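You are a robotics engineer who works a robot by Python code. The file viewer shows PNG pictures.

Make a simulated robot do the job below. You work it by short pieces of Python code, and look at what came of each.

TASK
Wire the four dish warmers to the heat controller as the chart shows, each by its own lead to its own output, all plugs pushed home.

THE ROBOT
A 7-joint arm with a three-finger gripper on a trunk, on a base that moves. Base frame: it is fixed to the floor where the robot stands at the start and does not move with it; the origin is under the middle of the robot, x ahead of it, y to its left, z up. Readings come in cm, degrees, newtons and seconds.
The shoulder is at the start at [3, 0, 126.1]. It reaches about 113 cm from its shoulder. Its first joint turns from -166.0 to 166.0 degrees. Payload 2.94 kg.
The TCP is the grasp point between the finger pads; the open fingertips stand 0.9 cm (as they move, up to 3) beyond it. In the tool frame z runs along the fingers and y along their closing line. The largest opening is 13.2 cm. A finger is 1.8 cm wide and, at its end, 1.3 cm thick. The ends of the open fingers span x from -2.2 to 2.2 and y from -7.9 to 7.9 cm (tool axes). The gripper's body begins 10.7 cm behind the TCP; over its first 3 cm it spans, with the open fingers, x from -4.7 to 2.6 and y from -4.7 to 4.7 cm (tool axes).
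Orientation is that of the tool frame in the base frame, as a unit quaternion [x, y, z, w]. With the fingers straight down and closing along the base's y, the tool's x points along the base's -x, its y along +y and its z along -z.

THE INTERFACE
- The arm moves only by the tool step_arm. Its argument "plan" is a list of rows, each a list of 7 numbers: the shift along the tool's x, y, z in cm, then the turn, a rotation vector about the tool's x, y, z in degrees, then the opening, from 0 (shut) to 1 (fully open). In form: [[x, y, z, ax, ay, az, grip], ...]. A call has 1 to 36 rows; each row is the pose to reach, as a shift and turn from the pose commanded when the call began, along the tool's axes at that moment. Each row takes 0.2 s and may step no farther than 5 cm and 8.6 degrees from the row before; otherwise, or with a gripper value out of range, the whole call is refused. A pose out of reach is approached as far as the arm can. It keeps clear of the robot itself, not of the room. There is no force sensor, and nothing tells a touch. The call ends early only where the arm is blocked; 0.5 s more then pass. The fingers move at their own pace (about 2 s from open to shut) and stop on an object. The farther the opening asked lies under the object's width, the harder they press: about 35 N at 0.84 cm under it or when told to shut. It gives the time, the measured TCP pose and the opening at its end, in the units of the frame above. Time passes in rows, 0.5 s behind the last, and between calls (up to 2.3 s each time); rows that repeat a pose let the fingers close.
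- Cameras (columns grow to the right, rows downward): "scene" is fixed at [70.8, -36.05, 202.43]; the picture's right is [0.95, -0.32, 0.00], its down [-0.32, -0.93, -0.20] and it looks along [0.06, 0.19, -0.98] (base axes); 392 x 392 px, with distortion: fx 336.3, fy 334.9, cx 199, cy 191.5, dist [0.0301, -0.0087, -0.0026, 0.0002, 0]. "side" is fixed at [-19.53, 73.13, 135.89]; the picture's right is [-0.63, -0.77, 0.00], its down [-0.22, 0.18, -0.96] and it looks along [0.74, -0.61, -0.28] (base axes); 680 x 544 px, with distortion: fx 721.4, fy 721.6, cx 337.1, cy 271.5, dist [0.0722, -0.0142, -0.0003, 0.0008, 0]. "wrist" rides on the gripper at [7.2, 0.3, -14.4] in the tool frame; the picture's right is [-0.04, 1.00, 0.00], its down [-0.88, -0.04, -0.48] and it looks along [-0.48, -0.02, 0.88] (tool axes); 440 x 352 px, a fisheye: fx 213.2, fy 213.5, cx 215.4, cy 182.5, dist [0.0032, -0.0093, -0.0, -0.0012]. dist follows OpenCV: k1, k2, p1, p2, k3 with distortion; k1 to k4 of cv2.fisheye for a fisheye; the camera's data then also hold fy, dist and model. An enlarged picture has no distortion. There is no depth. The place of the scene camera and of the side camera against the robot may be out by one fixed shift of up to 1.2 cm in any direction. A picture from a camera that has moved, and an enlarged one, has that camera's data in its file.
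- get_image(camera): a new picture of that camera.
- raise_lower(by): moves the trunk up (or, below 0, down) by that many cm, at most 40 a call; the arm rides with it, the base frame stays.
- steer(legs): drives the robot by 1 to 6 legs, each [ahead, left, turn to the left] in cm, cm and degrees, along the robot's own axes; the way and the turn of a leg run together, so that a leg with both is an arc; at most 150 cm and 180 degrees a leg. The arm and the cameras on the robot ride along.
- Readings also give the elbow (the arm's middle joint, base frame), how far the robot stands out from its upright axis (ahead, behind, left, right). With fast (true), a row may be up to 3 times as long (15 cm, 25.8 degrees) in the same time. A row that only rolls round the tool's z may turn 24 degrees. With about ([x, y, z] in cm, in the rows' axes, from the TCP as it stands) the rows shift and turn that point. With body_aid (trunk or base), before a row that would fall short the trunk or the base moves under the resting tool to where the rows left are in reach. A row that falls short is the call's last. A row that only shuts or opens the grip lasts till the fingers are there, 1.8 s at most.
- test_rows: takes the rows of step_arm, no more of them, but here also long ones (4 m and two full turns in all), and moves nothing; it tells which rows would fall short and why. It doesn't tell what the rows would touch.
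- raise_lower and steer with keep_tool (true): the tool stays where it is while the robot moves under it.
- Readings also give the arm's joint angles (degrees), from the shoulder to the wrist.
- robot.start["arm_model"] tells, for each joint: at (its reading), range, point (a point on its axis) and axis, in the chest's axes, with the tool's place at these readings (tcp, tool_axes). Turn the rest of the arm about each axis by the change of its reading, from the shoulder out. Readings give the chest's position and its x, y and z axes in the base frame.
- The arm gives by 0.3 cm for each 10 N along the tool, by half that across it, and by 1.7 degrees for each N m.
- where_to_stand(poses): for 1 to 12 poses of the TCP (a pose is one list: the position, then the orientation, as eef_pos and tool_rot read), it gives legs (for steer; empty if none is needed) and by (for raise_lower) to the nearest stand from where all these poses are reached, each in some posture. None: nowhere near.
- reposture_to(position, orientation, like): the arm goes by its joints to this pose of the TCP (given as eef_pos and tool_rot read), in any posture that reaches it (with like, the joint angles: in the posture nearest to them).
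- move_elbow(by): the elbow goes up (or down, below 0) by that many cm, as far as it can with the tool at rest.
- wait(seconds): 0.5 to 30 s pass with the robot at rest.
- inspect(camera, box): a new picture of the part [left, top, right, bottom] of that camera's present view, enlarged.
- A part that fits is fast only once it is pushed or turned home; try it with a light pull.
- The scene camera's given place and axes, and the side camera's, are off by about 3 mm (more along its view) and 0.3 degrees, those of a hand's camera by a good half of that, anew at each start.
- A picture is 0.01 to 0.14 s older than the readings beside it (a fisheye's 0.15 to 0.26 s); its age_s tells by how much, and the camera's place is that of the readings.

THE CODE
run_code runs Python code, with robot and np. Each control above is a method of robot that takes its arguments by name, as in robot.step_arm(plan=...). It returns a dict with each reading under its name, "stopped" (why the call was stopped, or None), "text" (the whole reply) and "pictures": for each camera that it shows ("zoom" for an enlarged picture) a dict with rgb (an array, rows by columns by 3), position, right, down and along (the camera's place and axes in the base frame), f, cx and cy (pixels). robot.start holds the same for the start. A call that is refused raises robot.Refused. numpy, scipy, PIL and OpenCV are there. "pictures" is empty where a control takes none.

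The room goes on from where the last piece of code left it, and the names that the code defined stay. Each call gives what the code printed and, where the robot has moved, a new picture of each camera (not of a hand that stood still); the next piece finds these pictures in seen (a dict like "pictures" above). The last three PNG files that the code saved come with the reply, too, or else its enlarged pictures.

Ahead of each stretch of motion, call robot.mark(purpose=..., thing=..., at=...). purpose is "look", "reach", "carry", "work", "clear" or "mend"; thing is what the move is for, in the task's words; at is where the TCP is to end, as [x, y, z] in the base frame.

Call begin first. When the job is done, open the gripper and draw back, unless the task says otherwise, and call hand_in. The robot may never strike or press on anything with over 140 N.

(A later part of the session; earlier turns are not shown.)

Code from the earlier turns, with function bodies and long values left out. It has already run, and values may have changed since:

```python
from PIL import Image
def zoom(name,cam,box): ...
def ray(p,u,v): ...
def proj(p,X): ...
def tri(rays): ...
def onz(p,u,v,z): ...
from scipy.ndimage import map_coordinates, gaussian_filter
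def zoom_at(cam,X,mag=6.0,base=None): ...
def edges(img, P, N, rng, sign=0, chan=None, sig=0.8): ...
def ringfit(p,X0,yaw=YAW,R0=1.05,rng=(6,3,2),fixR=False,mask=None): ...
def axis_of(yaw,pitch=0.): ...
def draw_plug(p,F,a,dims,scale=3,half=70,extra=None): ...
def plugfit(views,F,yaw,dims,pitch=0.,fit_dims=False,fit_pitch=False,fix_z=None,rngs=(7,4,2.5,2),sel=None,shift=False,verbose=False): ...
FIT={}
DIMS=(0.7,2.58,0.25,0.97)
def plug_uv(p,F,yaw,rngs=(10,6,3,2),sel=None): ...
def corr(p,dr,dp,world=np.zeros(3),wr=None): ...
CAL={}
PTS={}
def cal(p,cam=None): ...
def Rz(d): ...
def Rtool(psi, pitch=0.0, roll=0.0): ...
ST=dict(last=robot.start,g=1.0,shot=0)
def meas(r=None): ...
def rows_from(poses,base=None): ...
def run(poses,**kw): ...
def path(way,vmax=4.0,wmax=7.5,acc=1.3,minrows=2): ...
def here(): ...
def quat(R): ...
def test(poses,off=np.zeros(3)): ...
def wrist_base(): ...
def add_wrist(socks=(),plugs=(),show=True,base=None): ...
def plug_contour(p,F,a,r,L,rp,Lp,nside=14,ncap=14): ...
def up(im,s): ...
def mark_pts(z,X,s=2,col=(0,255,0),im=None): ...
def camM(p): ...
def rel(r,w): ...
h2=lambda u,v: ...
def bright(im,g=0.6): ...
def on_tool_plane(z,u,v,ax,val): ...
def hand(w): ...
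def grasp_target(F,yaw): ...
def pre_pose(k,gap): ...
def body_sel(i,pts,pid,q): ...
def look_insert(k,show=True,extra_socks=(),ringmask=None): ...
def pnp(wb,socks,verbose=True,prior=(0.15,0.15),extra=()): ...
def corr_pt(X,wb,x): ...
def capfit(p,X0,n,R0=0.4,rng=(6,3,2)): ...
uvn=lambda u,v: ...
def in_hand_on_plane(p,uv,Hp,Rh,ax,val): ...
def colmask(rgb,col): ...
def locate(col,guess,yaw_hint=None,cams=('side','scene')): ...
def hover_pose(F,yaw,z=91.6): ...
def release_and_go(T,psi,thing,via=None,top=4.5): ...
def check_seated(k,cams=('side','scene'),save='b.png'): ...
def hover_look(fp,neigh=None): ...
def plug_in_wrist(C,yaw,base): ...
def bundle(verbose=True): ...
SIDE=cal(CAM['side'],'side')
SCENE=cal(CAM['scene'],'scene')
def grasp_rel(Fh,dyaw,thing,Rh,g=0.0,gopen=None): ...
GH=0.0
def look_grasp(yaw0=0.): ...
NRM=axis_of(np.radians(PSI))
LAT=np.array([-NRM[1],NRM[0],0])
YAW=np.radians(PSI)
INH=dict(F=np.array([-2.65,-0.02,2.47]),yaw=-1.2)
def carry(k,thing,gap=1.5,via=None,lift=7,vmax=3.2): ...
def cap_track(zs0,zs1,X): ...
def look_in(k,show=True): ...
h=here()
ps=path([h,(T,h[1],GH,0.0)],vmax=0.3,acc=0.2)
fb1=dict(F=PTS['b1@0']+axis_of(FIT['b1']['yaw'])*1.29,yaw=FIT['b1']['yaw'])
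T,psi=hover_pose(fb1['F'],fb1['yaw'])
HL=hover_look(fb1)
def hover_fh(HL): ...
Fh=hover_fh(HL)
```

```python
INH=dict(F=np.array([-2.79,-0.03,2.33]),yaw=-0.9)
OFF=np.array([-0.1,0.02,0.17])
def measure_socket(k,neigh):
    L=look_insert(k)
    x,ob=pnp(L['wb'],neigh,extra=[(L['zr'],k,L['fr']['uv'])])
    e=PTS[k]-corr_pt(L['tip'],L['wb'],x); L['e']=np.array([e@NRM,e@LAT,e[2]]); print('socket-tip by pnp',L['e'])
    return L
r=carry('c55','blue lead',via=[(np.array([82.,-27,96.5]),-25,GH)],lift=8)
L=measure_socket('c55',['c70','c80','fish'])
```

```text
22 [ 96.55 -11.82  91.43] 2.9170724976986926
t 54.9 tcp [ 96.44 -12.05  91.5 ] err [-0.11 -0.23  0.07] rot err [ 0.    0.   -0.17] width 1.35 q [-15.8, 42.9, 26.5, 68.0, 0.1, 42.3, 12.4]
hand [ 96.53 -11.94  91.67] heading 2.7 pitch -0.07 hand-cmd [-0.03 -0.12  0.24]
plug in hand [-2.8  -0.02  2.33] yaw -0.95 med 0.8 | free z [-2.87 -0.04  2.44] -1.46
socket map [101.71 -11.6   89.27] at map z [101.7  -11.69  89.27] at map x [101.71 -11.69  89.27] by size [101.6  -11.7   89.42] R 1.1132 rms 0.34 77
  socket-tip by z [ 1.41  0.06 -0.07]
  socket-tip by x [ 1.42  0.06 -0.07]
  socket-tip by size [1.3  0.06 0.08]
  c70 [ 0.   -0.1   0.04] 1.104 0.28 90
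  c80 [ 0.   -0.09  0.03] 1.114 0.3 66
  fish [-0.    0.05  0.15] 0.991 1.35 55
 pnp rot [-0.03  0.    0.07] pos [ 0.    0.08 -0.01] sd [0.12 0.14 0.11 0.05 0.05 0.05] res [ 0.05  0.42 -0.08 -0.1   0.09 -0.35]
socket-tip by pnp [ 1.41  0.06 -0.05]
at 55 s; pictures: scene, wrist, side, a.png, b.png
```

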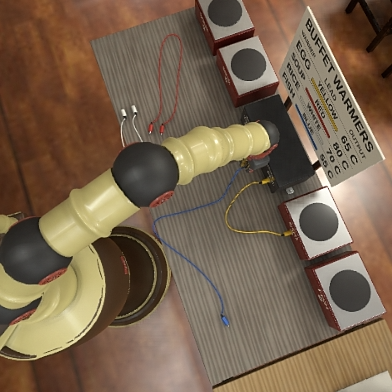

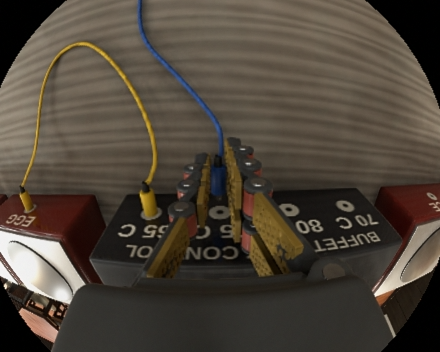

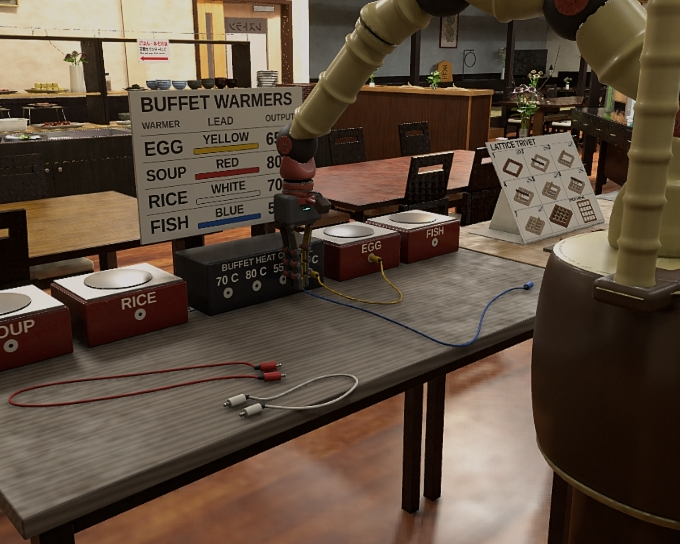

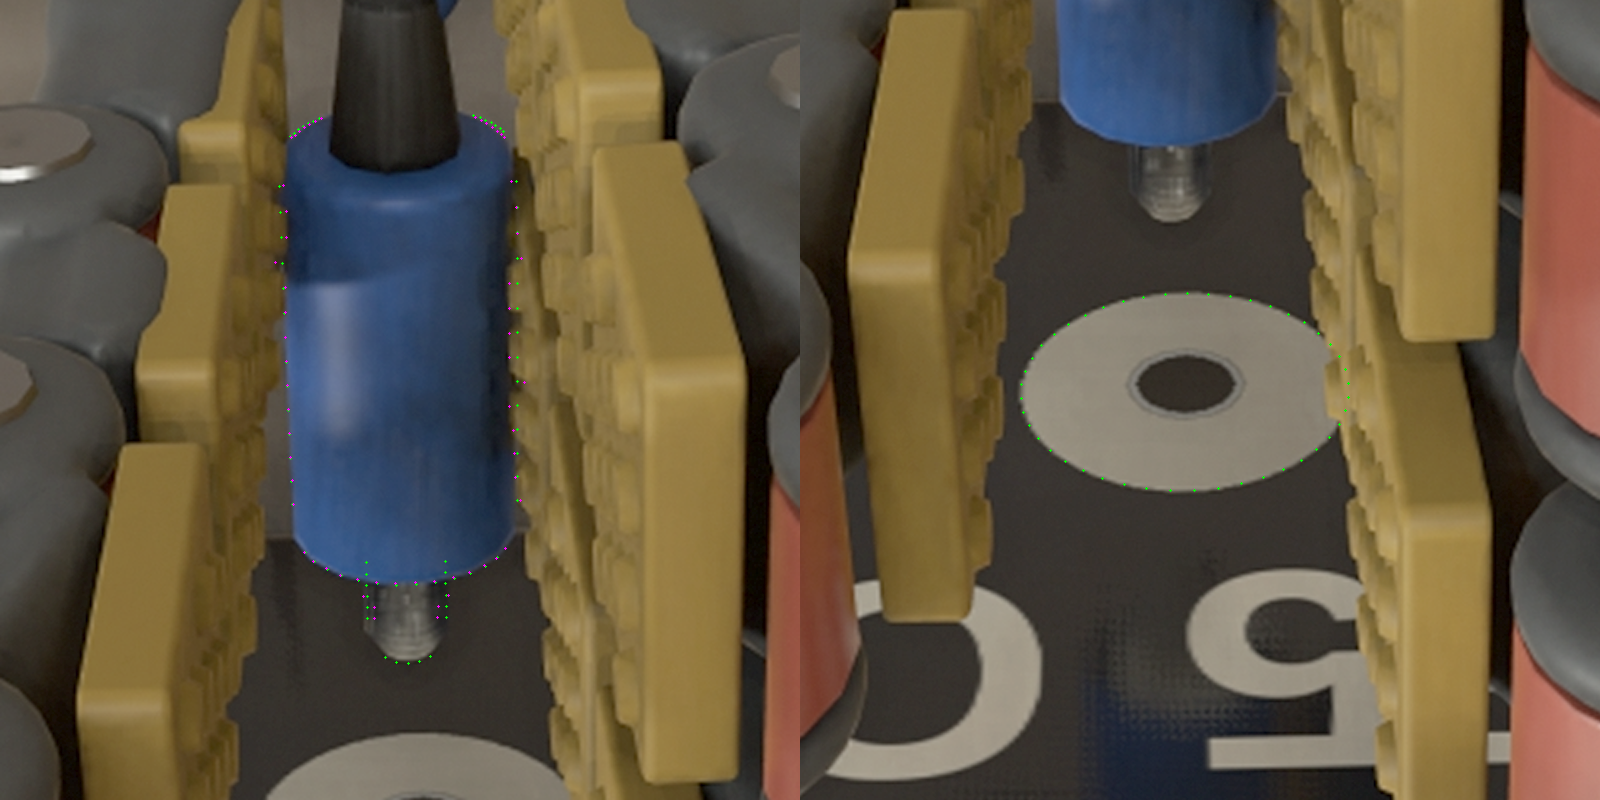

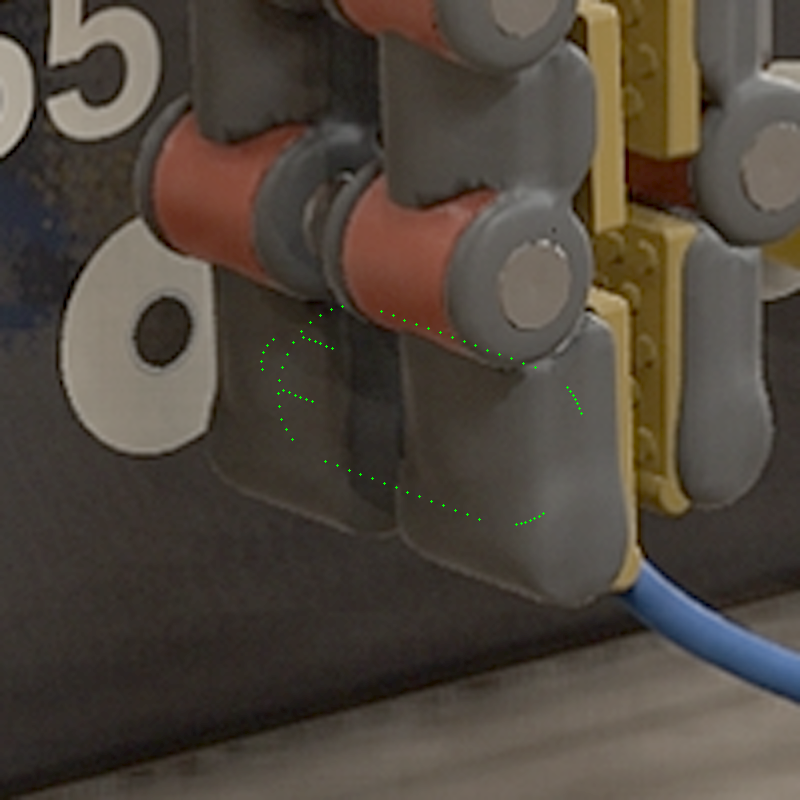

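```python
def feed(k,thing,gap,lat,dz,dpsi):
    h=here(); psi=h[1]+dpsi
    lat=lat-(DIMS[3]-INH['F'][0])*np.radians(dpsi)
    T=h[0]+NRM*(gap+0.55)+LAT*lat+[0,0,dz]
    robot.mark(purpose='carry',thing=thing,at=list(T))
    run(path([h,(T-NRM*(gap*0.5+0.55),psi,GH),(T,psi,GH)],vmax=0.5,acc=0.25))
    return look_in(k)
def home(k,thing,gap):
    h=here(); T=h[0]+NRM*(gap+0.27)+[0,0,0.06]
    robot.mark(purpose='work',thing=thing,at=list(T))
    run(path([h,(T,h[1],GH,0.7)],vmax=0.3,acc=0.2))
    return look_in(k)
def pull(k,thing,back=0.57):
    h=here(); T=h[0]-NRM*back+[0,0,-0.05]
    robot.mark(purpose='work',thing=thing,at=list(T))
    run(path([h,(T,h[1],GH,0.0)],vmax=0.3,acc=0.2))
    return look_in(k)
M1=feed('c55','blue lead',1.38,0.06,0.03,0.3)
if 0.35<M1['gap']<0.72:
    M2=home('c55','blue lead',M1['gap'])
```

```text
t 56.4 tcp [ 98.18 -11.69  91.49] err [-0.3   0.02  0.03] rot err [-0.01  0.34  0.11] width 1.35 q [-15.5, 45.9, 24.7, 64.3, 0.2, 45.0, 11.6]
hand [ 98.36 -11.64  91.61] heading 3.28 pitch -0.38 hand-cmd [-0.12  0.08  0.14]
plug in hand [-2.78 -0.05  2.33] yaw -1.25 med 1.26
ring rms 0.2 26 | body front to panel 0.64 lateral -0.03
t 57.6 tcp [ 98.88 -11.83  91.54] err [-0.5  -0.15  0.02] rot err [0.06 1.05 0.22] width 1.35 q [-15.3, 46.9, 24.2, 63.2, 0.3, 45.7, 11.3]
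hand [ 99.05 -11.57  91.61] heading 3.37 pitch -0.28 hand-cmd [-0.33  0.11  0.08]
plug in hand [-2.81 -0.03  2.33] yaw 0.48 med 1.45
ring rms 1.43 16 | body front to panel -0.27 lateral -0.2
at 58 s; pictures: scene, wrist, side, a.png
```

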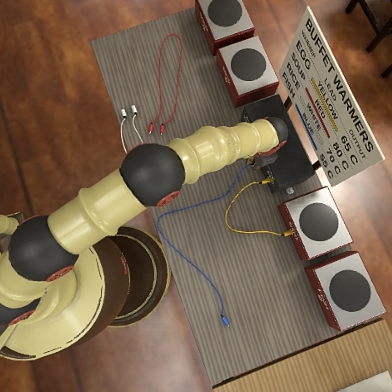

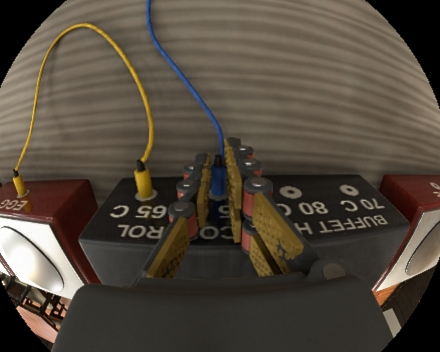

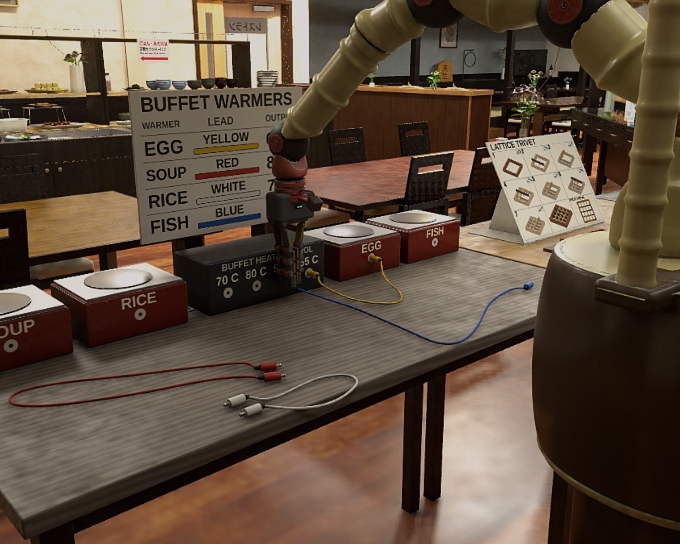

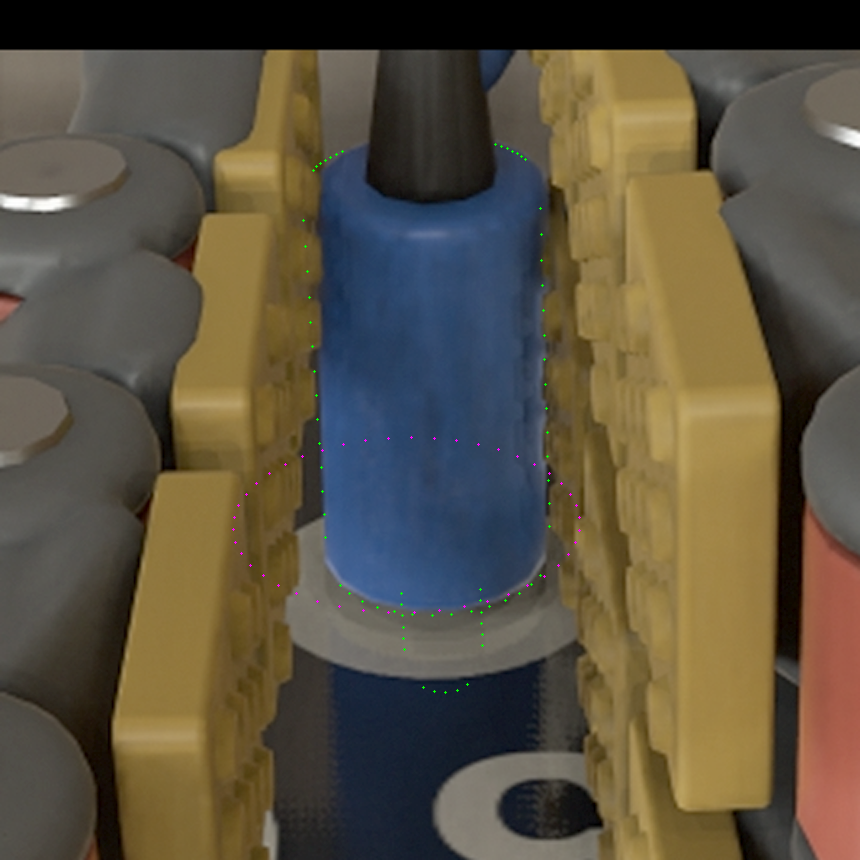

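```python
def side_hand(k,zs=None,Hp=None,Rh=None):
    """rear distal knuckle cap in the side picture -> hand place relative to the socket, the hand taken to lie on the socket's vertical plane"""
    zs=zs or cal(zoom_at('side',PTS[k]-NRM*3,base=SIDE))
    X0=Hp+Rh@np.array([2.35,1.9,-0.22]); a=-Rh[:,0]
    f=ringfit(zs,X0,yaw=np.arctan2(a[1],a[0]),R0=0.36,rng=(7,4,2,1.5))
    o,d=ray(zs,*f['uv']); Pn=PTS[k]+LAT*1.9; X=o+d*((Pn-o)@LAT)/(d@LAT); e=X-PTS[k]
    print('side: cap R',round(f['R'],3),'rms',round(f['rms'],2),'hand back of panel',round(-e@NRM-2.35,2),'above socket',round(e[2]-0.22,2))
    return zs,f
side_hand('c55',L['zs'],L['Hp'],L['Rh']); zs,f=side_hand('c55',None,M2['Hp'],M2['Rh'])
Image.fromarray(np.hstack([bright(up(M1['z1']['rgb'],2),0.7),bright(up(M2['z1']['rgb'],2),0.7)])).save('a.png')
c=f['uv'].astype(int); Image.fromarray(bright(up(zs['rgb'][c[1]-80:c[1]+120,c[0]-130:c[0]+110],4),0.6)).save('b.png')
print(M1['z1']['f'],M1['z1']['cy'],M2['z1']['f'],M2['z1']['cy'])
```

```text
side: cap R 0.384 rms 0.37 hand back of panel 5.42 above socket 2.41
side: cap R 0.38 rms 0.41 hand back of panel 2.94 above socket 2.38
1565.8 182.2 1565.8 182.2
at 58 s; pictures: a.png, b.png
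```

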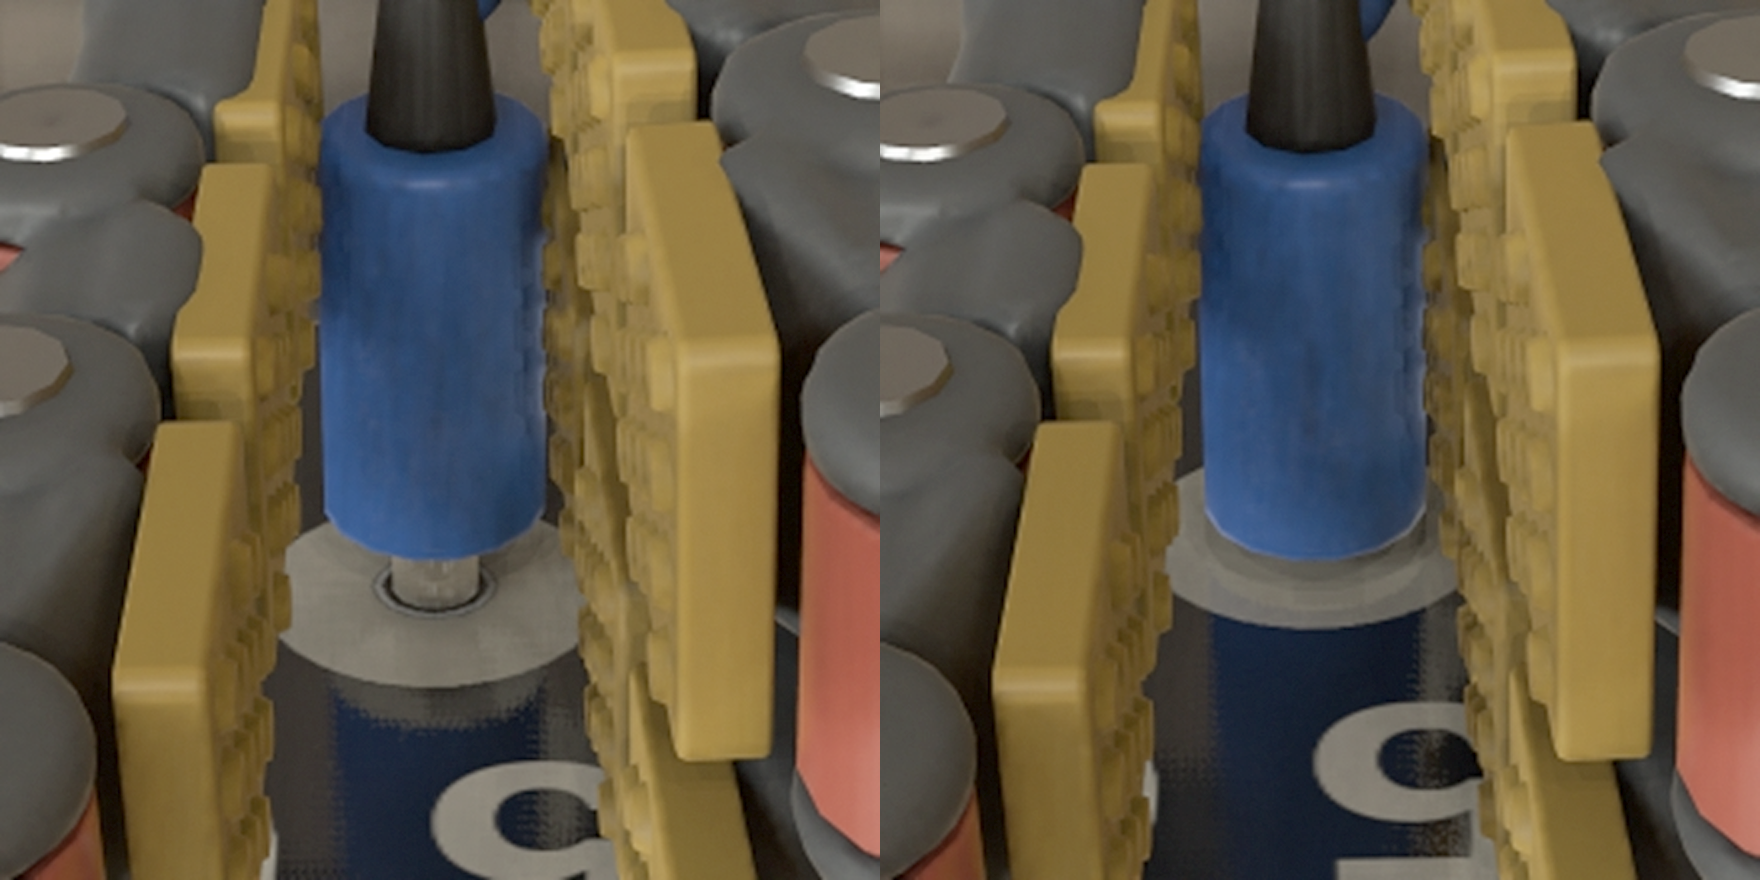

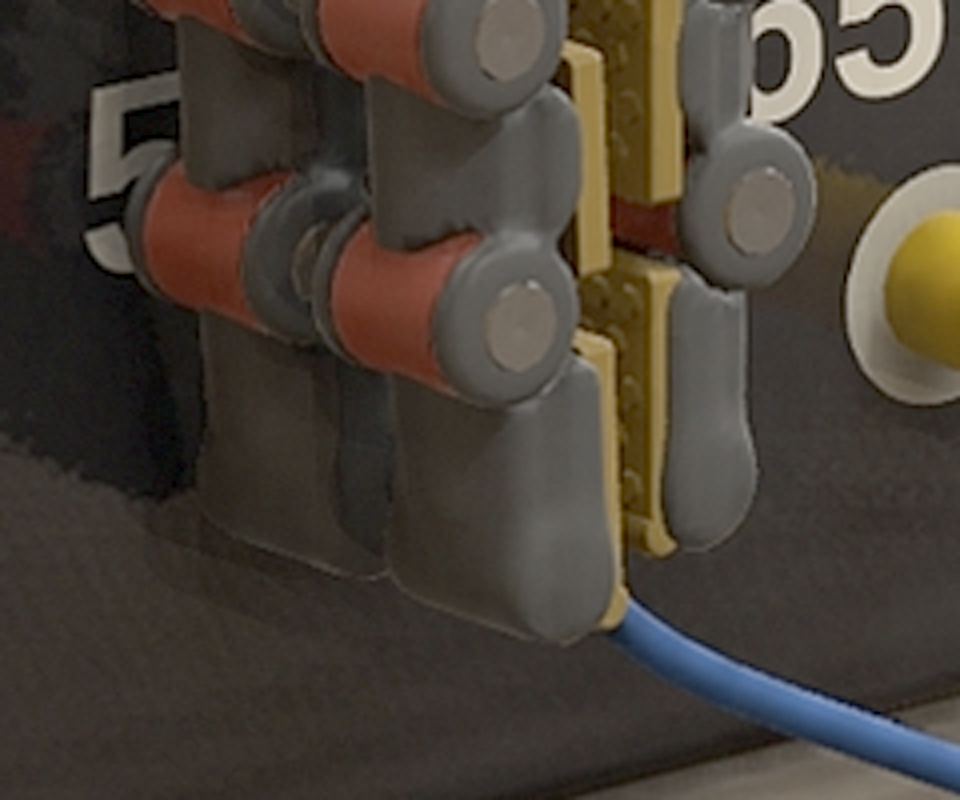

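```python
def ring_shift(k,cam):
    z=cal(zoom_at(cam,PTS[k],base=SIDE if cam=='side' else SCENE)); f=ringfit(z,PTS[k],yaw=YAW,R0=1.1,rng=(8,4,2,1.5))
    print(k,cam,'px shift',f['uv']-proj(z,PTS[k])[0],'px per cm of depth',proj(z,PTS[k]+NRM)[0]-proj(z,PTS[k])[0],round(f['rms'],2))
for k in ['c70','c80','rice','fish']: ring_shift(k,'side')
print(ST['last']['text'])
x,ob=pnp(M2['wb'],['c70','c80'])
```

```text
c70 side px shift [ 0.06 -0.08] px per cm of depth [-16.35  -7.05] 0.19
c80 side px shift [-0.05 -0.03] px per cm of depth [-16.7   -6.65] 0.13
rice side px shift [0.03 0.01] px per cm of depth [-15.16  -8.44] 0.13
fish side px shift [ 0.   -0.12] px per cm of depth [-17.82  -4.41] 0.1
time: 57.6
eef_pos: [98.88, -11.83, 91.54]
tool_rot: [-0.03, 1.0, 0.001, -0.003]
gripper_width: 1.35
joint angles: [-15.3, 46.9, 24.2, 63.2, 0.3, 45.7, 11.3]
elbow: [67.0, -20.38, 144.7]
joints allow a turn about the tool's z of: [160.0, -180.0]
trunk travel left (down, up): [-32.5, 21.5]
robot x, y, heading: [26.77, -30.43, -0.5]
stands out: [78.4, 30.2, 27.9, 27.0]
chest position: [27.12, -29.98, 125.99]
chest axes: [[1.0, -0.0077, -0.0049], [0.0076, 1.0, -0.0027], [0.0049, 0.0026, 1.0]]
  c70 [ 0.01 -0.36  0.54] 1.068 0.22 90
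  c80 [ 0.   -0.12  0.55] 1.071 0.2 90
 pnp rot [0.01 0.09 0.04] pos [-0.29 -0.12  0.  ] sd [0.13 0.14 0.13 0.06 0.05 0.08] res [ 0.5   0.01 -0.56 -0.23]
at 58 s; pictures: 240_zoom.png, 241_zoom.png, 242_zoom.png
```

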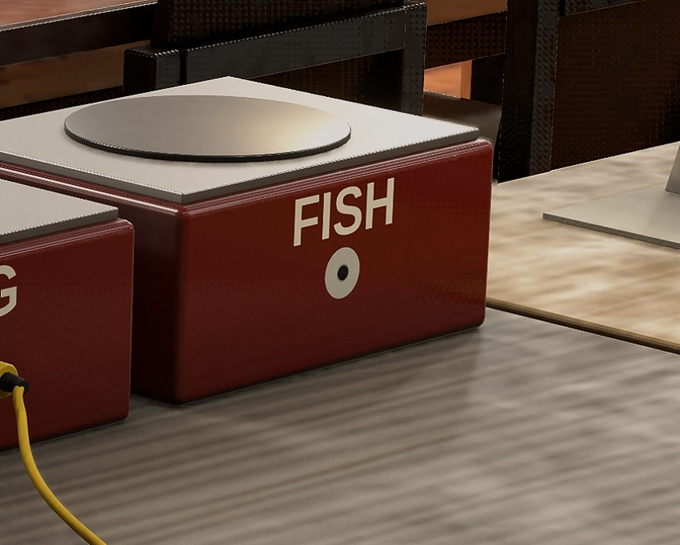

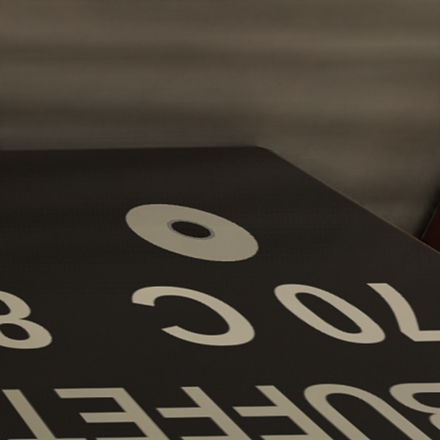

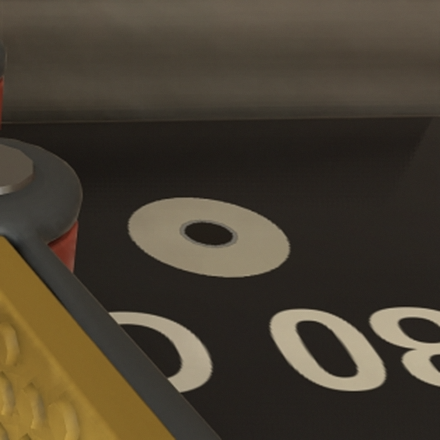

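```python
def look_in(k,show=True):
    wb=wrist_base(); Hp,Rh=hand(wb)
    F=Hp+Rh@INH['F']; hy=np.arctan2(-Rh[1,0],-Rh[0,0]); yaw=hy+np.radians(INH['yaw']); pit=np.arcsin(-Rh[2,0])
    z1=cal(zoom_at('wrist',F-axis_of(yaw)*0.5,base=cal(wb)))
    g=plugfit([z1],F,yaw,DIMS,pitch=pit,fix_z=F[2],rngs=(5,3,2,1.5),sel=lambda i,pts,pid,q:pid<3)
    # the ring's far edge: strongest bright-to-dark step beyond the plug's front
    gaps=np.arange(-0.1,1.3,0.01); th=np.linspace(1.0,2.14,15); G=gaussian_filter(z1['rgb'][...,:2].astype(float)@[0.2,0.8],1.0)
    def val(gp,R): 
        P=proj(z1,g['F']+NRM*gp+np.outer(R*np.cos(th),LAT)+np.outer(R*np.sin(th),[0,0,1])); return map_coordinates(G,[P[:,1],P[:,0]],order=1,mode='nearest').mean()
    sc=[val(gp,1.04)-val(gp,1.15) for gp in gaps]; g0=gaps[int(np.argmax(sc))]
    fr=ringfit(z1,g['F']+NRM*g0,yaw=YAW,R0=1.095,rng=(4,3,2),fixR=True,mask=lambda th,P:(np.sin(th)>0.6))
    print('hand',Hp,'heading',np.degrees(hy).round(2),'pitch',np.degrees(pit).round(2),'hand-cmd',Hp-ST['cmd'][0])
    print('plug in hand',Rh.T@(g['F']-Hp),'yaw',np.degrees(g['yaw']-hy).round(2),'med',round(g['med'],2))
    o,d=ray(z1,*fr['uv']); S=o+d*(g['F'][2]-o[2])/d[2]; e=S-g['F']
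    print('ring rms',round(fr['rms'],2),fr['n'],'| body front to panel',round(e@NRM,2),'lateral',round(e@LAT,2))
    im=draw_plug(z1,g['F'],axis_of(g['yaw'],g['pitch']),DIMS,2,215,extra=fr['P'][::2])
    if show: Image.fromarray(bright(im,0.7)).save('a.png')
    return dict(wb=wb,Hp=Hp,Rh=Rh,g=g,fr=fr,gap=e@NRM,z1=z1)
INH['yaw']=-1.8
M2=look_in('c55',False)
h=here(); T=h[0]+NRM*0.3+[0,0,0.02]
robot.mark(purpose='work',thing='blue lead',at=list(T))
run(path([h,(T,h[1],GH,0.9)],vmax=0.3,acc=0.15))
M3=look_in('c55')
```

```text
hand [ 99.05 -11.57  91.61] heading 3.37 pitch -0.28 hand-cmd [-0.33  0.11  0.08]
plug in hand [-2.79 -0.05  2.33] yaw -1.75 med 0.95
ring rms 0.17 26 | body front to panel 0.21 lateral -0.01
t 58.3 tcp [ 98.89 -11.83  91.54] err [-0.79 -0.16 -0.  ] rot err [-0.07  1.36  0.22] width 1.35 q [-15.3, 47.4, 23.9, 62.8, 0.3, 46.1, 11.2]
hand [ 99.   -11.74  91.64] heading 3.26 pitch -0.49 hand-cmd [-0.69 -0.07  0.1 ]
plug in hand [-2.77 -0.06  2.33] yaw -2.38 med 0.91
ring rms 0.18 25 | body front to panel 0.0 lateral 0.0
at 58 s; pictures: scene, wrist, side, a.png
```

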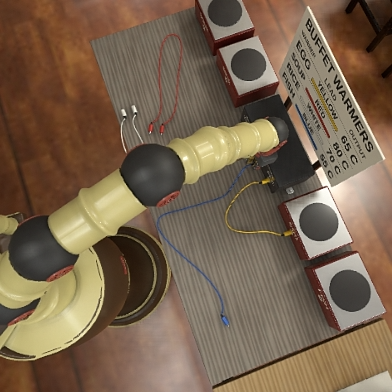

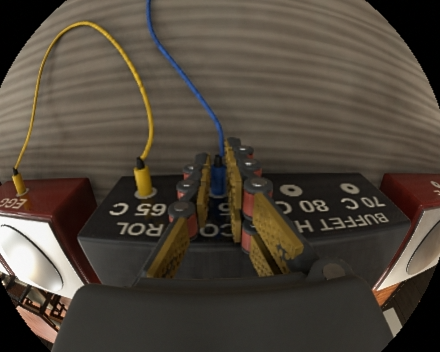

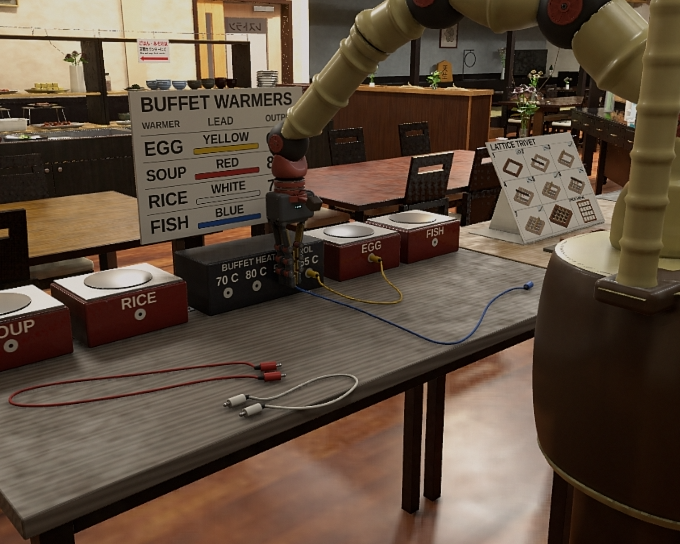

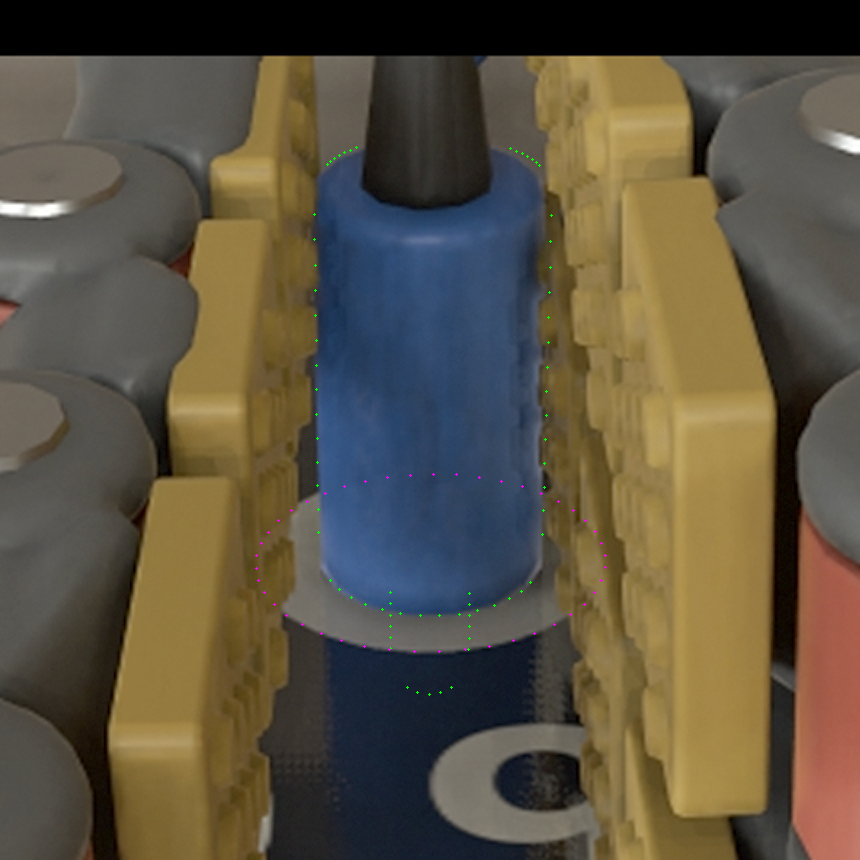

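```python
M4=pull('c55','blue lead',back=0.84)
fb2=locate('b',onz(SCENE,225,321,CAL['zp']))
```

```text
t 59.5 tcp [ 98.89 -11.84  91.52] err [ 0.05 -0.14  0.03] rot err [0.22 0.35 0.11] width 1.35 q [-15.3, 46.5, 24.4, 63.6, 0.5, 45.2, 11.2]
hand [ 98.92 -11.65  91.63] heading 3.24 pitch -0.14 hand-cmd [0.08 0.05 0.13]
plug in hand [-2.77 -0.04  2.33] yaw -0.97 med 1.66
ring rms 0.15 25 | body front to panel -0.0 lateral -0.02
plug F [ 72.87 -58.73  85.77] yaw -75.3 med 0.54
at 59 s; pictures: scene, wrist, side, a.png
```

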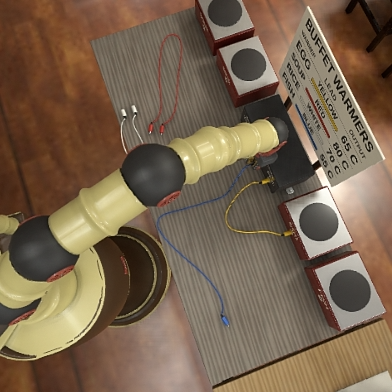

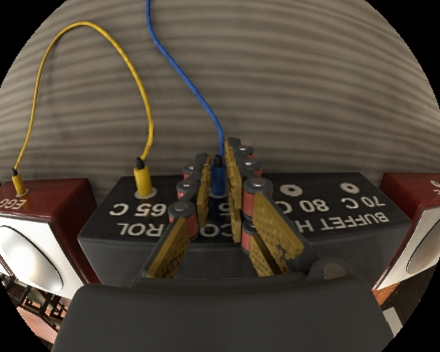

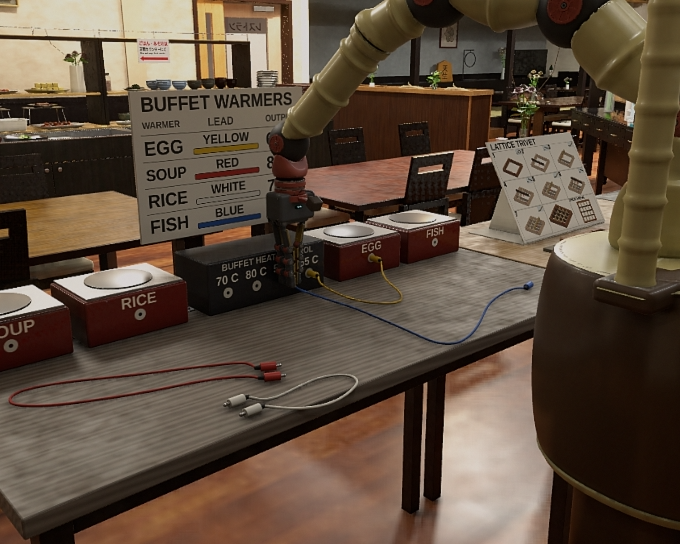

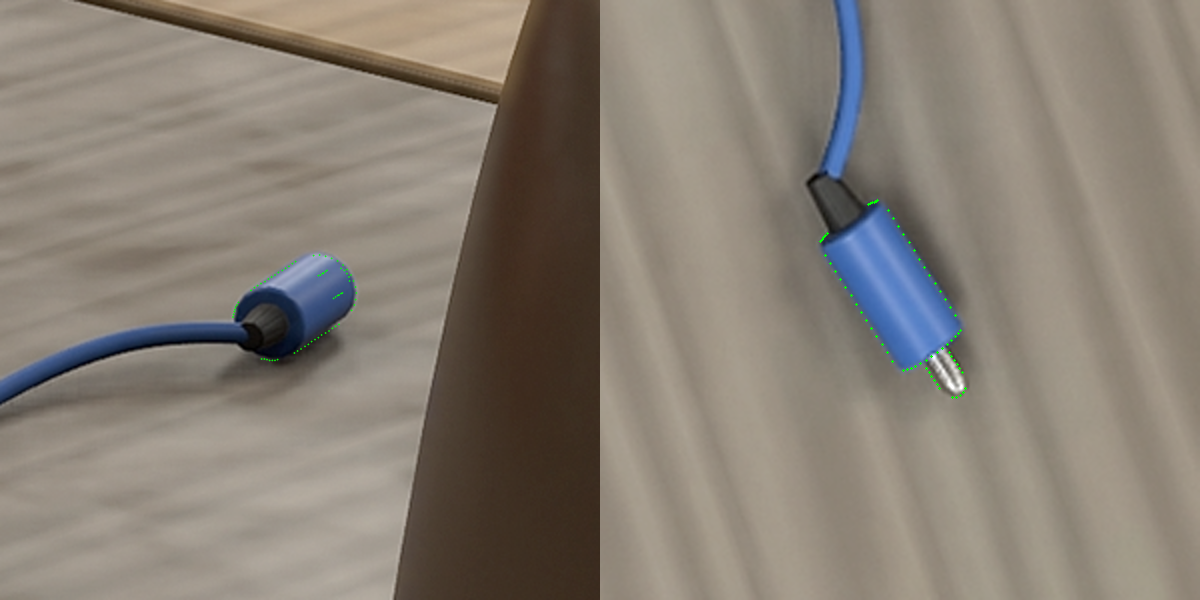

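```python
XF=-2.35
T,psi=hover_pose(fb2['F'],fb2['yaw']); print(T,psi)
r=release_and_go(T,psi,('blue lead','blue lead'))
_=check_seated('c55')
HL=hover_look(fb2); Fh=hover_fh(HL); print(Fh)
```

```text
[ 72.23 -56.47  91.4 ] -75.2942097060276
t 60.4 tcp [ 99.04 -11.56  91.64] err [0.2  0.14 0.15] rot err [0.1  0.35 0.11] width 2.7 q [-15.3, 46.5, 24.3, 63.6, 0.4, 45.4, 11.3]
19
t 65.4 tcp [ 72.19 -56.5   91.32] err [-0.04 -0.03 -0.08] rot err [0.14 0.18 0.09] width 2.7 q [31.3, 20.3, 40.1, 95.9, 0.4, 23.7, 43.0]
c55 gap 0.01 lat -0.02 dz -0.02 yaw 2.3 pitch -0.8 med 0.23
hand [ 72.27 -56.5   91.39] heading -75.14 hand-cmd (tool) [-0.04  0.03  0.01] eef-cmd [-0.02 -0.04  0.08]
plug wrist [ 72.9  -58.6   85.77] -74.4 med 0.27 fixed [ 72.87 -58.73  85.77] -75.3 in hand [-2.22  0.08  5.61]
depth by size/reading/command [5.56 5.62 5.81]
[-2.25  0.08  5.66]
at 65 s; pictures: scene, wrist, side, b.png, a.png
```

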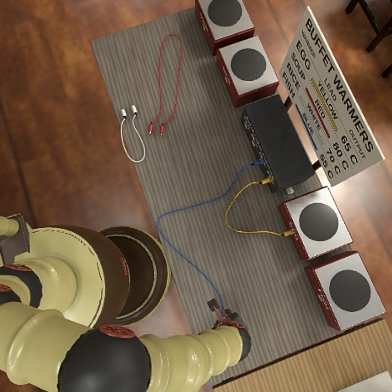

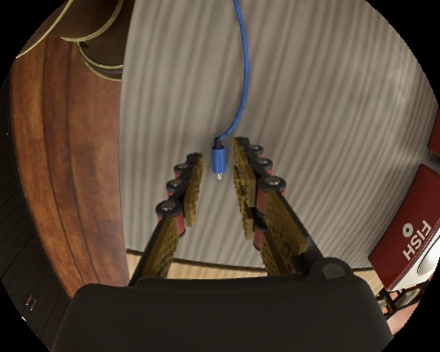

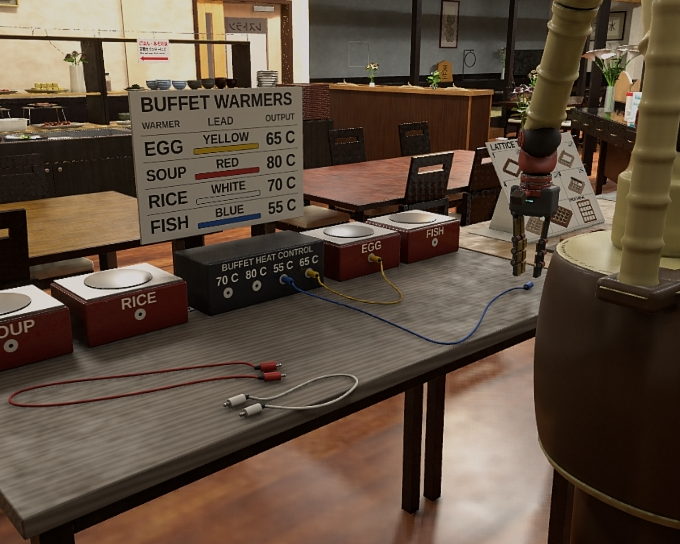

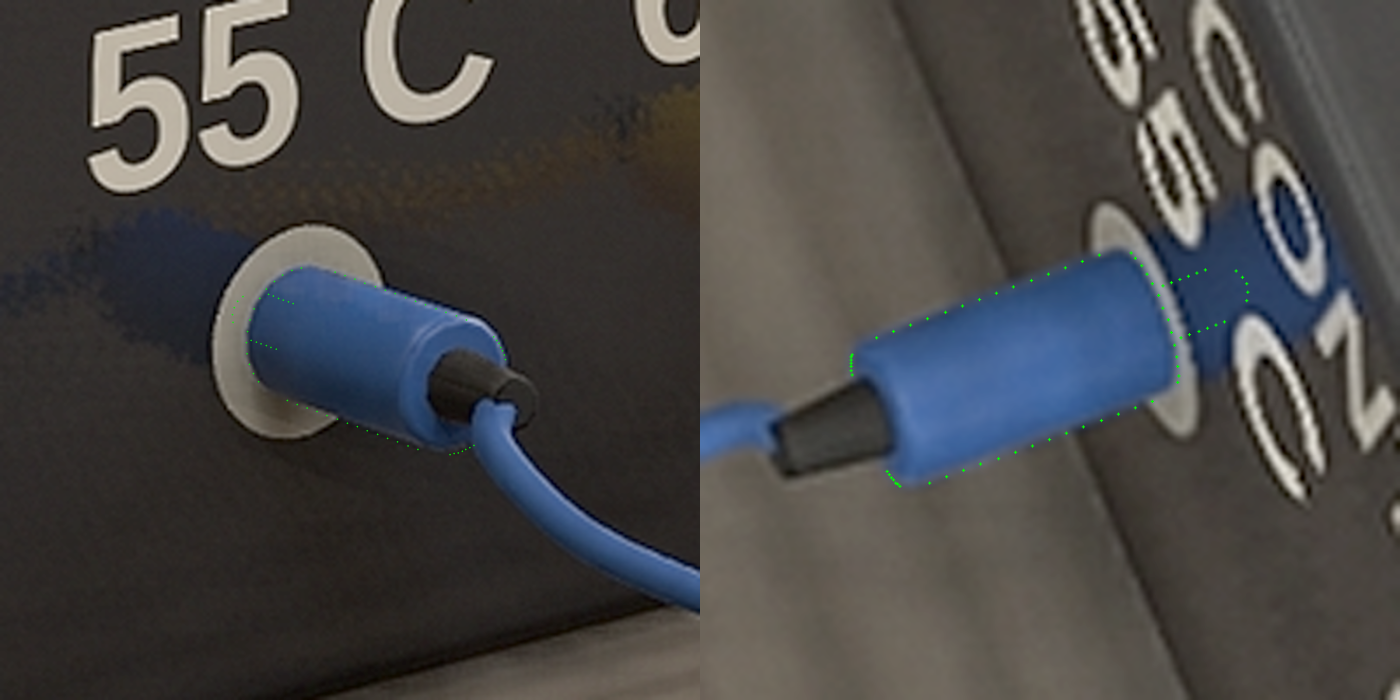

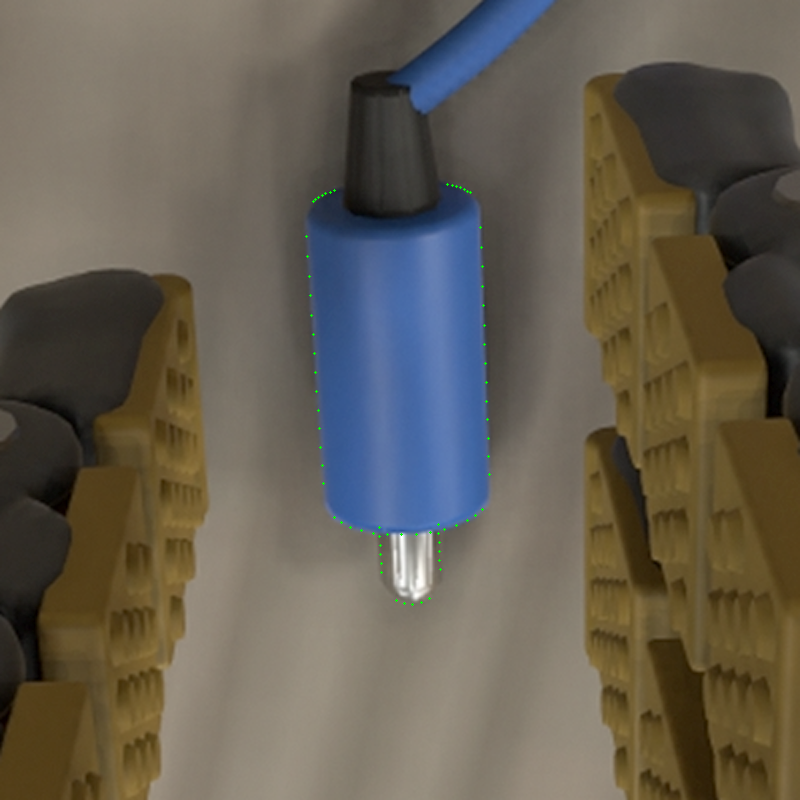

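```python
Fh[2]=5.62
r=grasp_rel(Fh,np.degrees(HL['f']['yaw'])-HL['hy'],'blue lead',HL['Rh'])
LG=look_grasp()
```

```text
move [ 0.01  0.13 -3.4 ] dyaw 0.79
t 67.9 tcp [ 72.29 -56.48  88.11] err [ 0.05 -0.14  0.11] rot err [ 0.32  0.04 -0.38] width 1.36 q [31.3, 24.8, 39.3, 95.2, 1.0, 20.5, 42.1]
hand [ 72.58 -56.46  88.15] pitch -0.3 hand-cmd (tool) [-0.2   0.29 -0.15]
plug in hand [-2.7   0.03  2.36] yaw 1.18 med 0.58 | free z [-2.74  0.02  2.45] 1.44 0.38
at 68 s; pictures: scene, wrist, side, a.png
```

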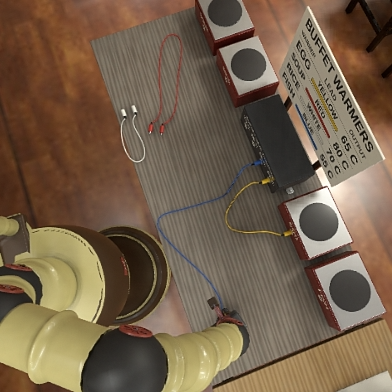

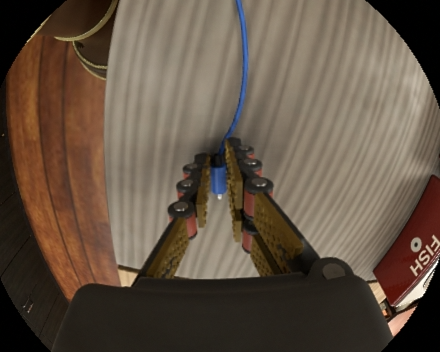

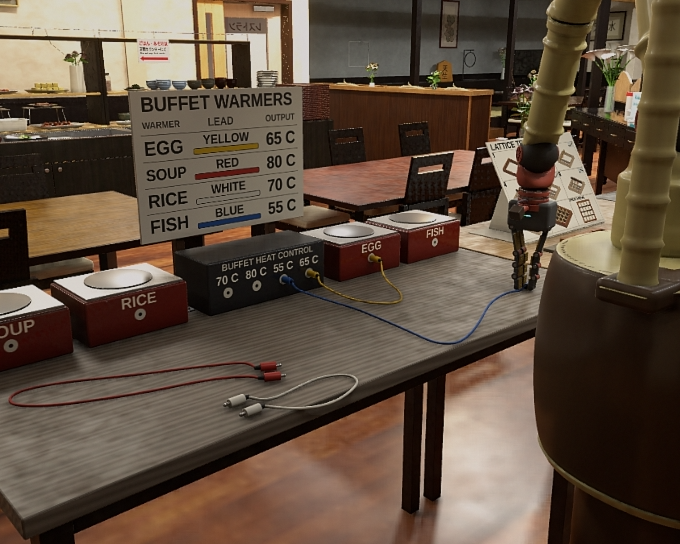

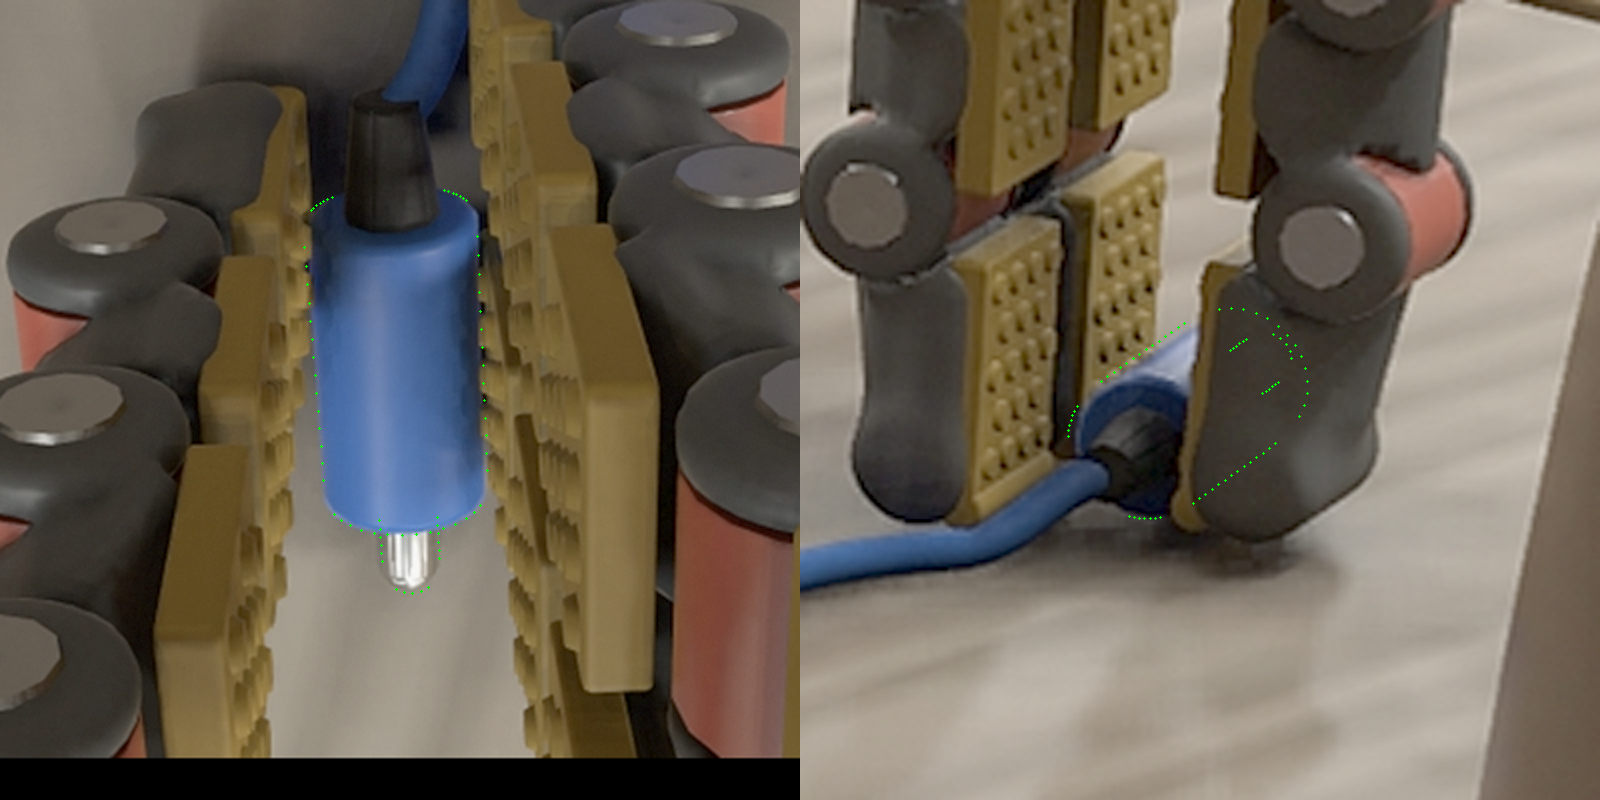

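```python
INH=dict(F=np.array([-2.73,0.03,2.42]),yaw=1.0)
OFF=np.array([-0.05,0.0,0.17])
r=carry('fish','blue lead',lift=6)
L=look_insert('fish')
_=side_hand('fish',L['zs'],L['Hp'],L['Rh'])
```

```text
16 [ 98.26 -60.22  91.53] 1.0170724976986927
t 71.7 tcp [ 98.3  -60.35  91.55] err [ 0.04 -0.13  0.02] rot err [ 0.35 -0.23  0.24] width 1.36 q [23.4, 52.0, 20.5, 57.9, 0.7, 49.3, -25.4]
hand [ 98.37 -60.41  91.62] heading 1.1 pitch 0.01 hand-cmd [ 0.12 -0.19  0.09]
plug in hand [-2.74 -0.02  2.42] yaw -0.62 med 0.71 | free z [-2.78 -0.02  2.51] -0.65
socket map [103.4  -60.05  89.28] at map z [103.36 -60.06  89.28] at map x [103.4  -60.06  89.22] by size [103.44 -60.06  89.18] R 1.1002 rms 0.34 67
  socket-tip by z [1.29 0.24 0.08]
  socket-tip by x [1.33 0.24 0.02]
  socket-tip by size [ 1.36  0.25 -0.02]
side: cap R 0.379 rms 0.59 hand back of panel 5.15 above socket 2.45
at 72 s; pictures: scene, wrist, side, a.png, b.png
```

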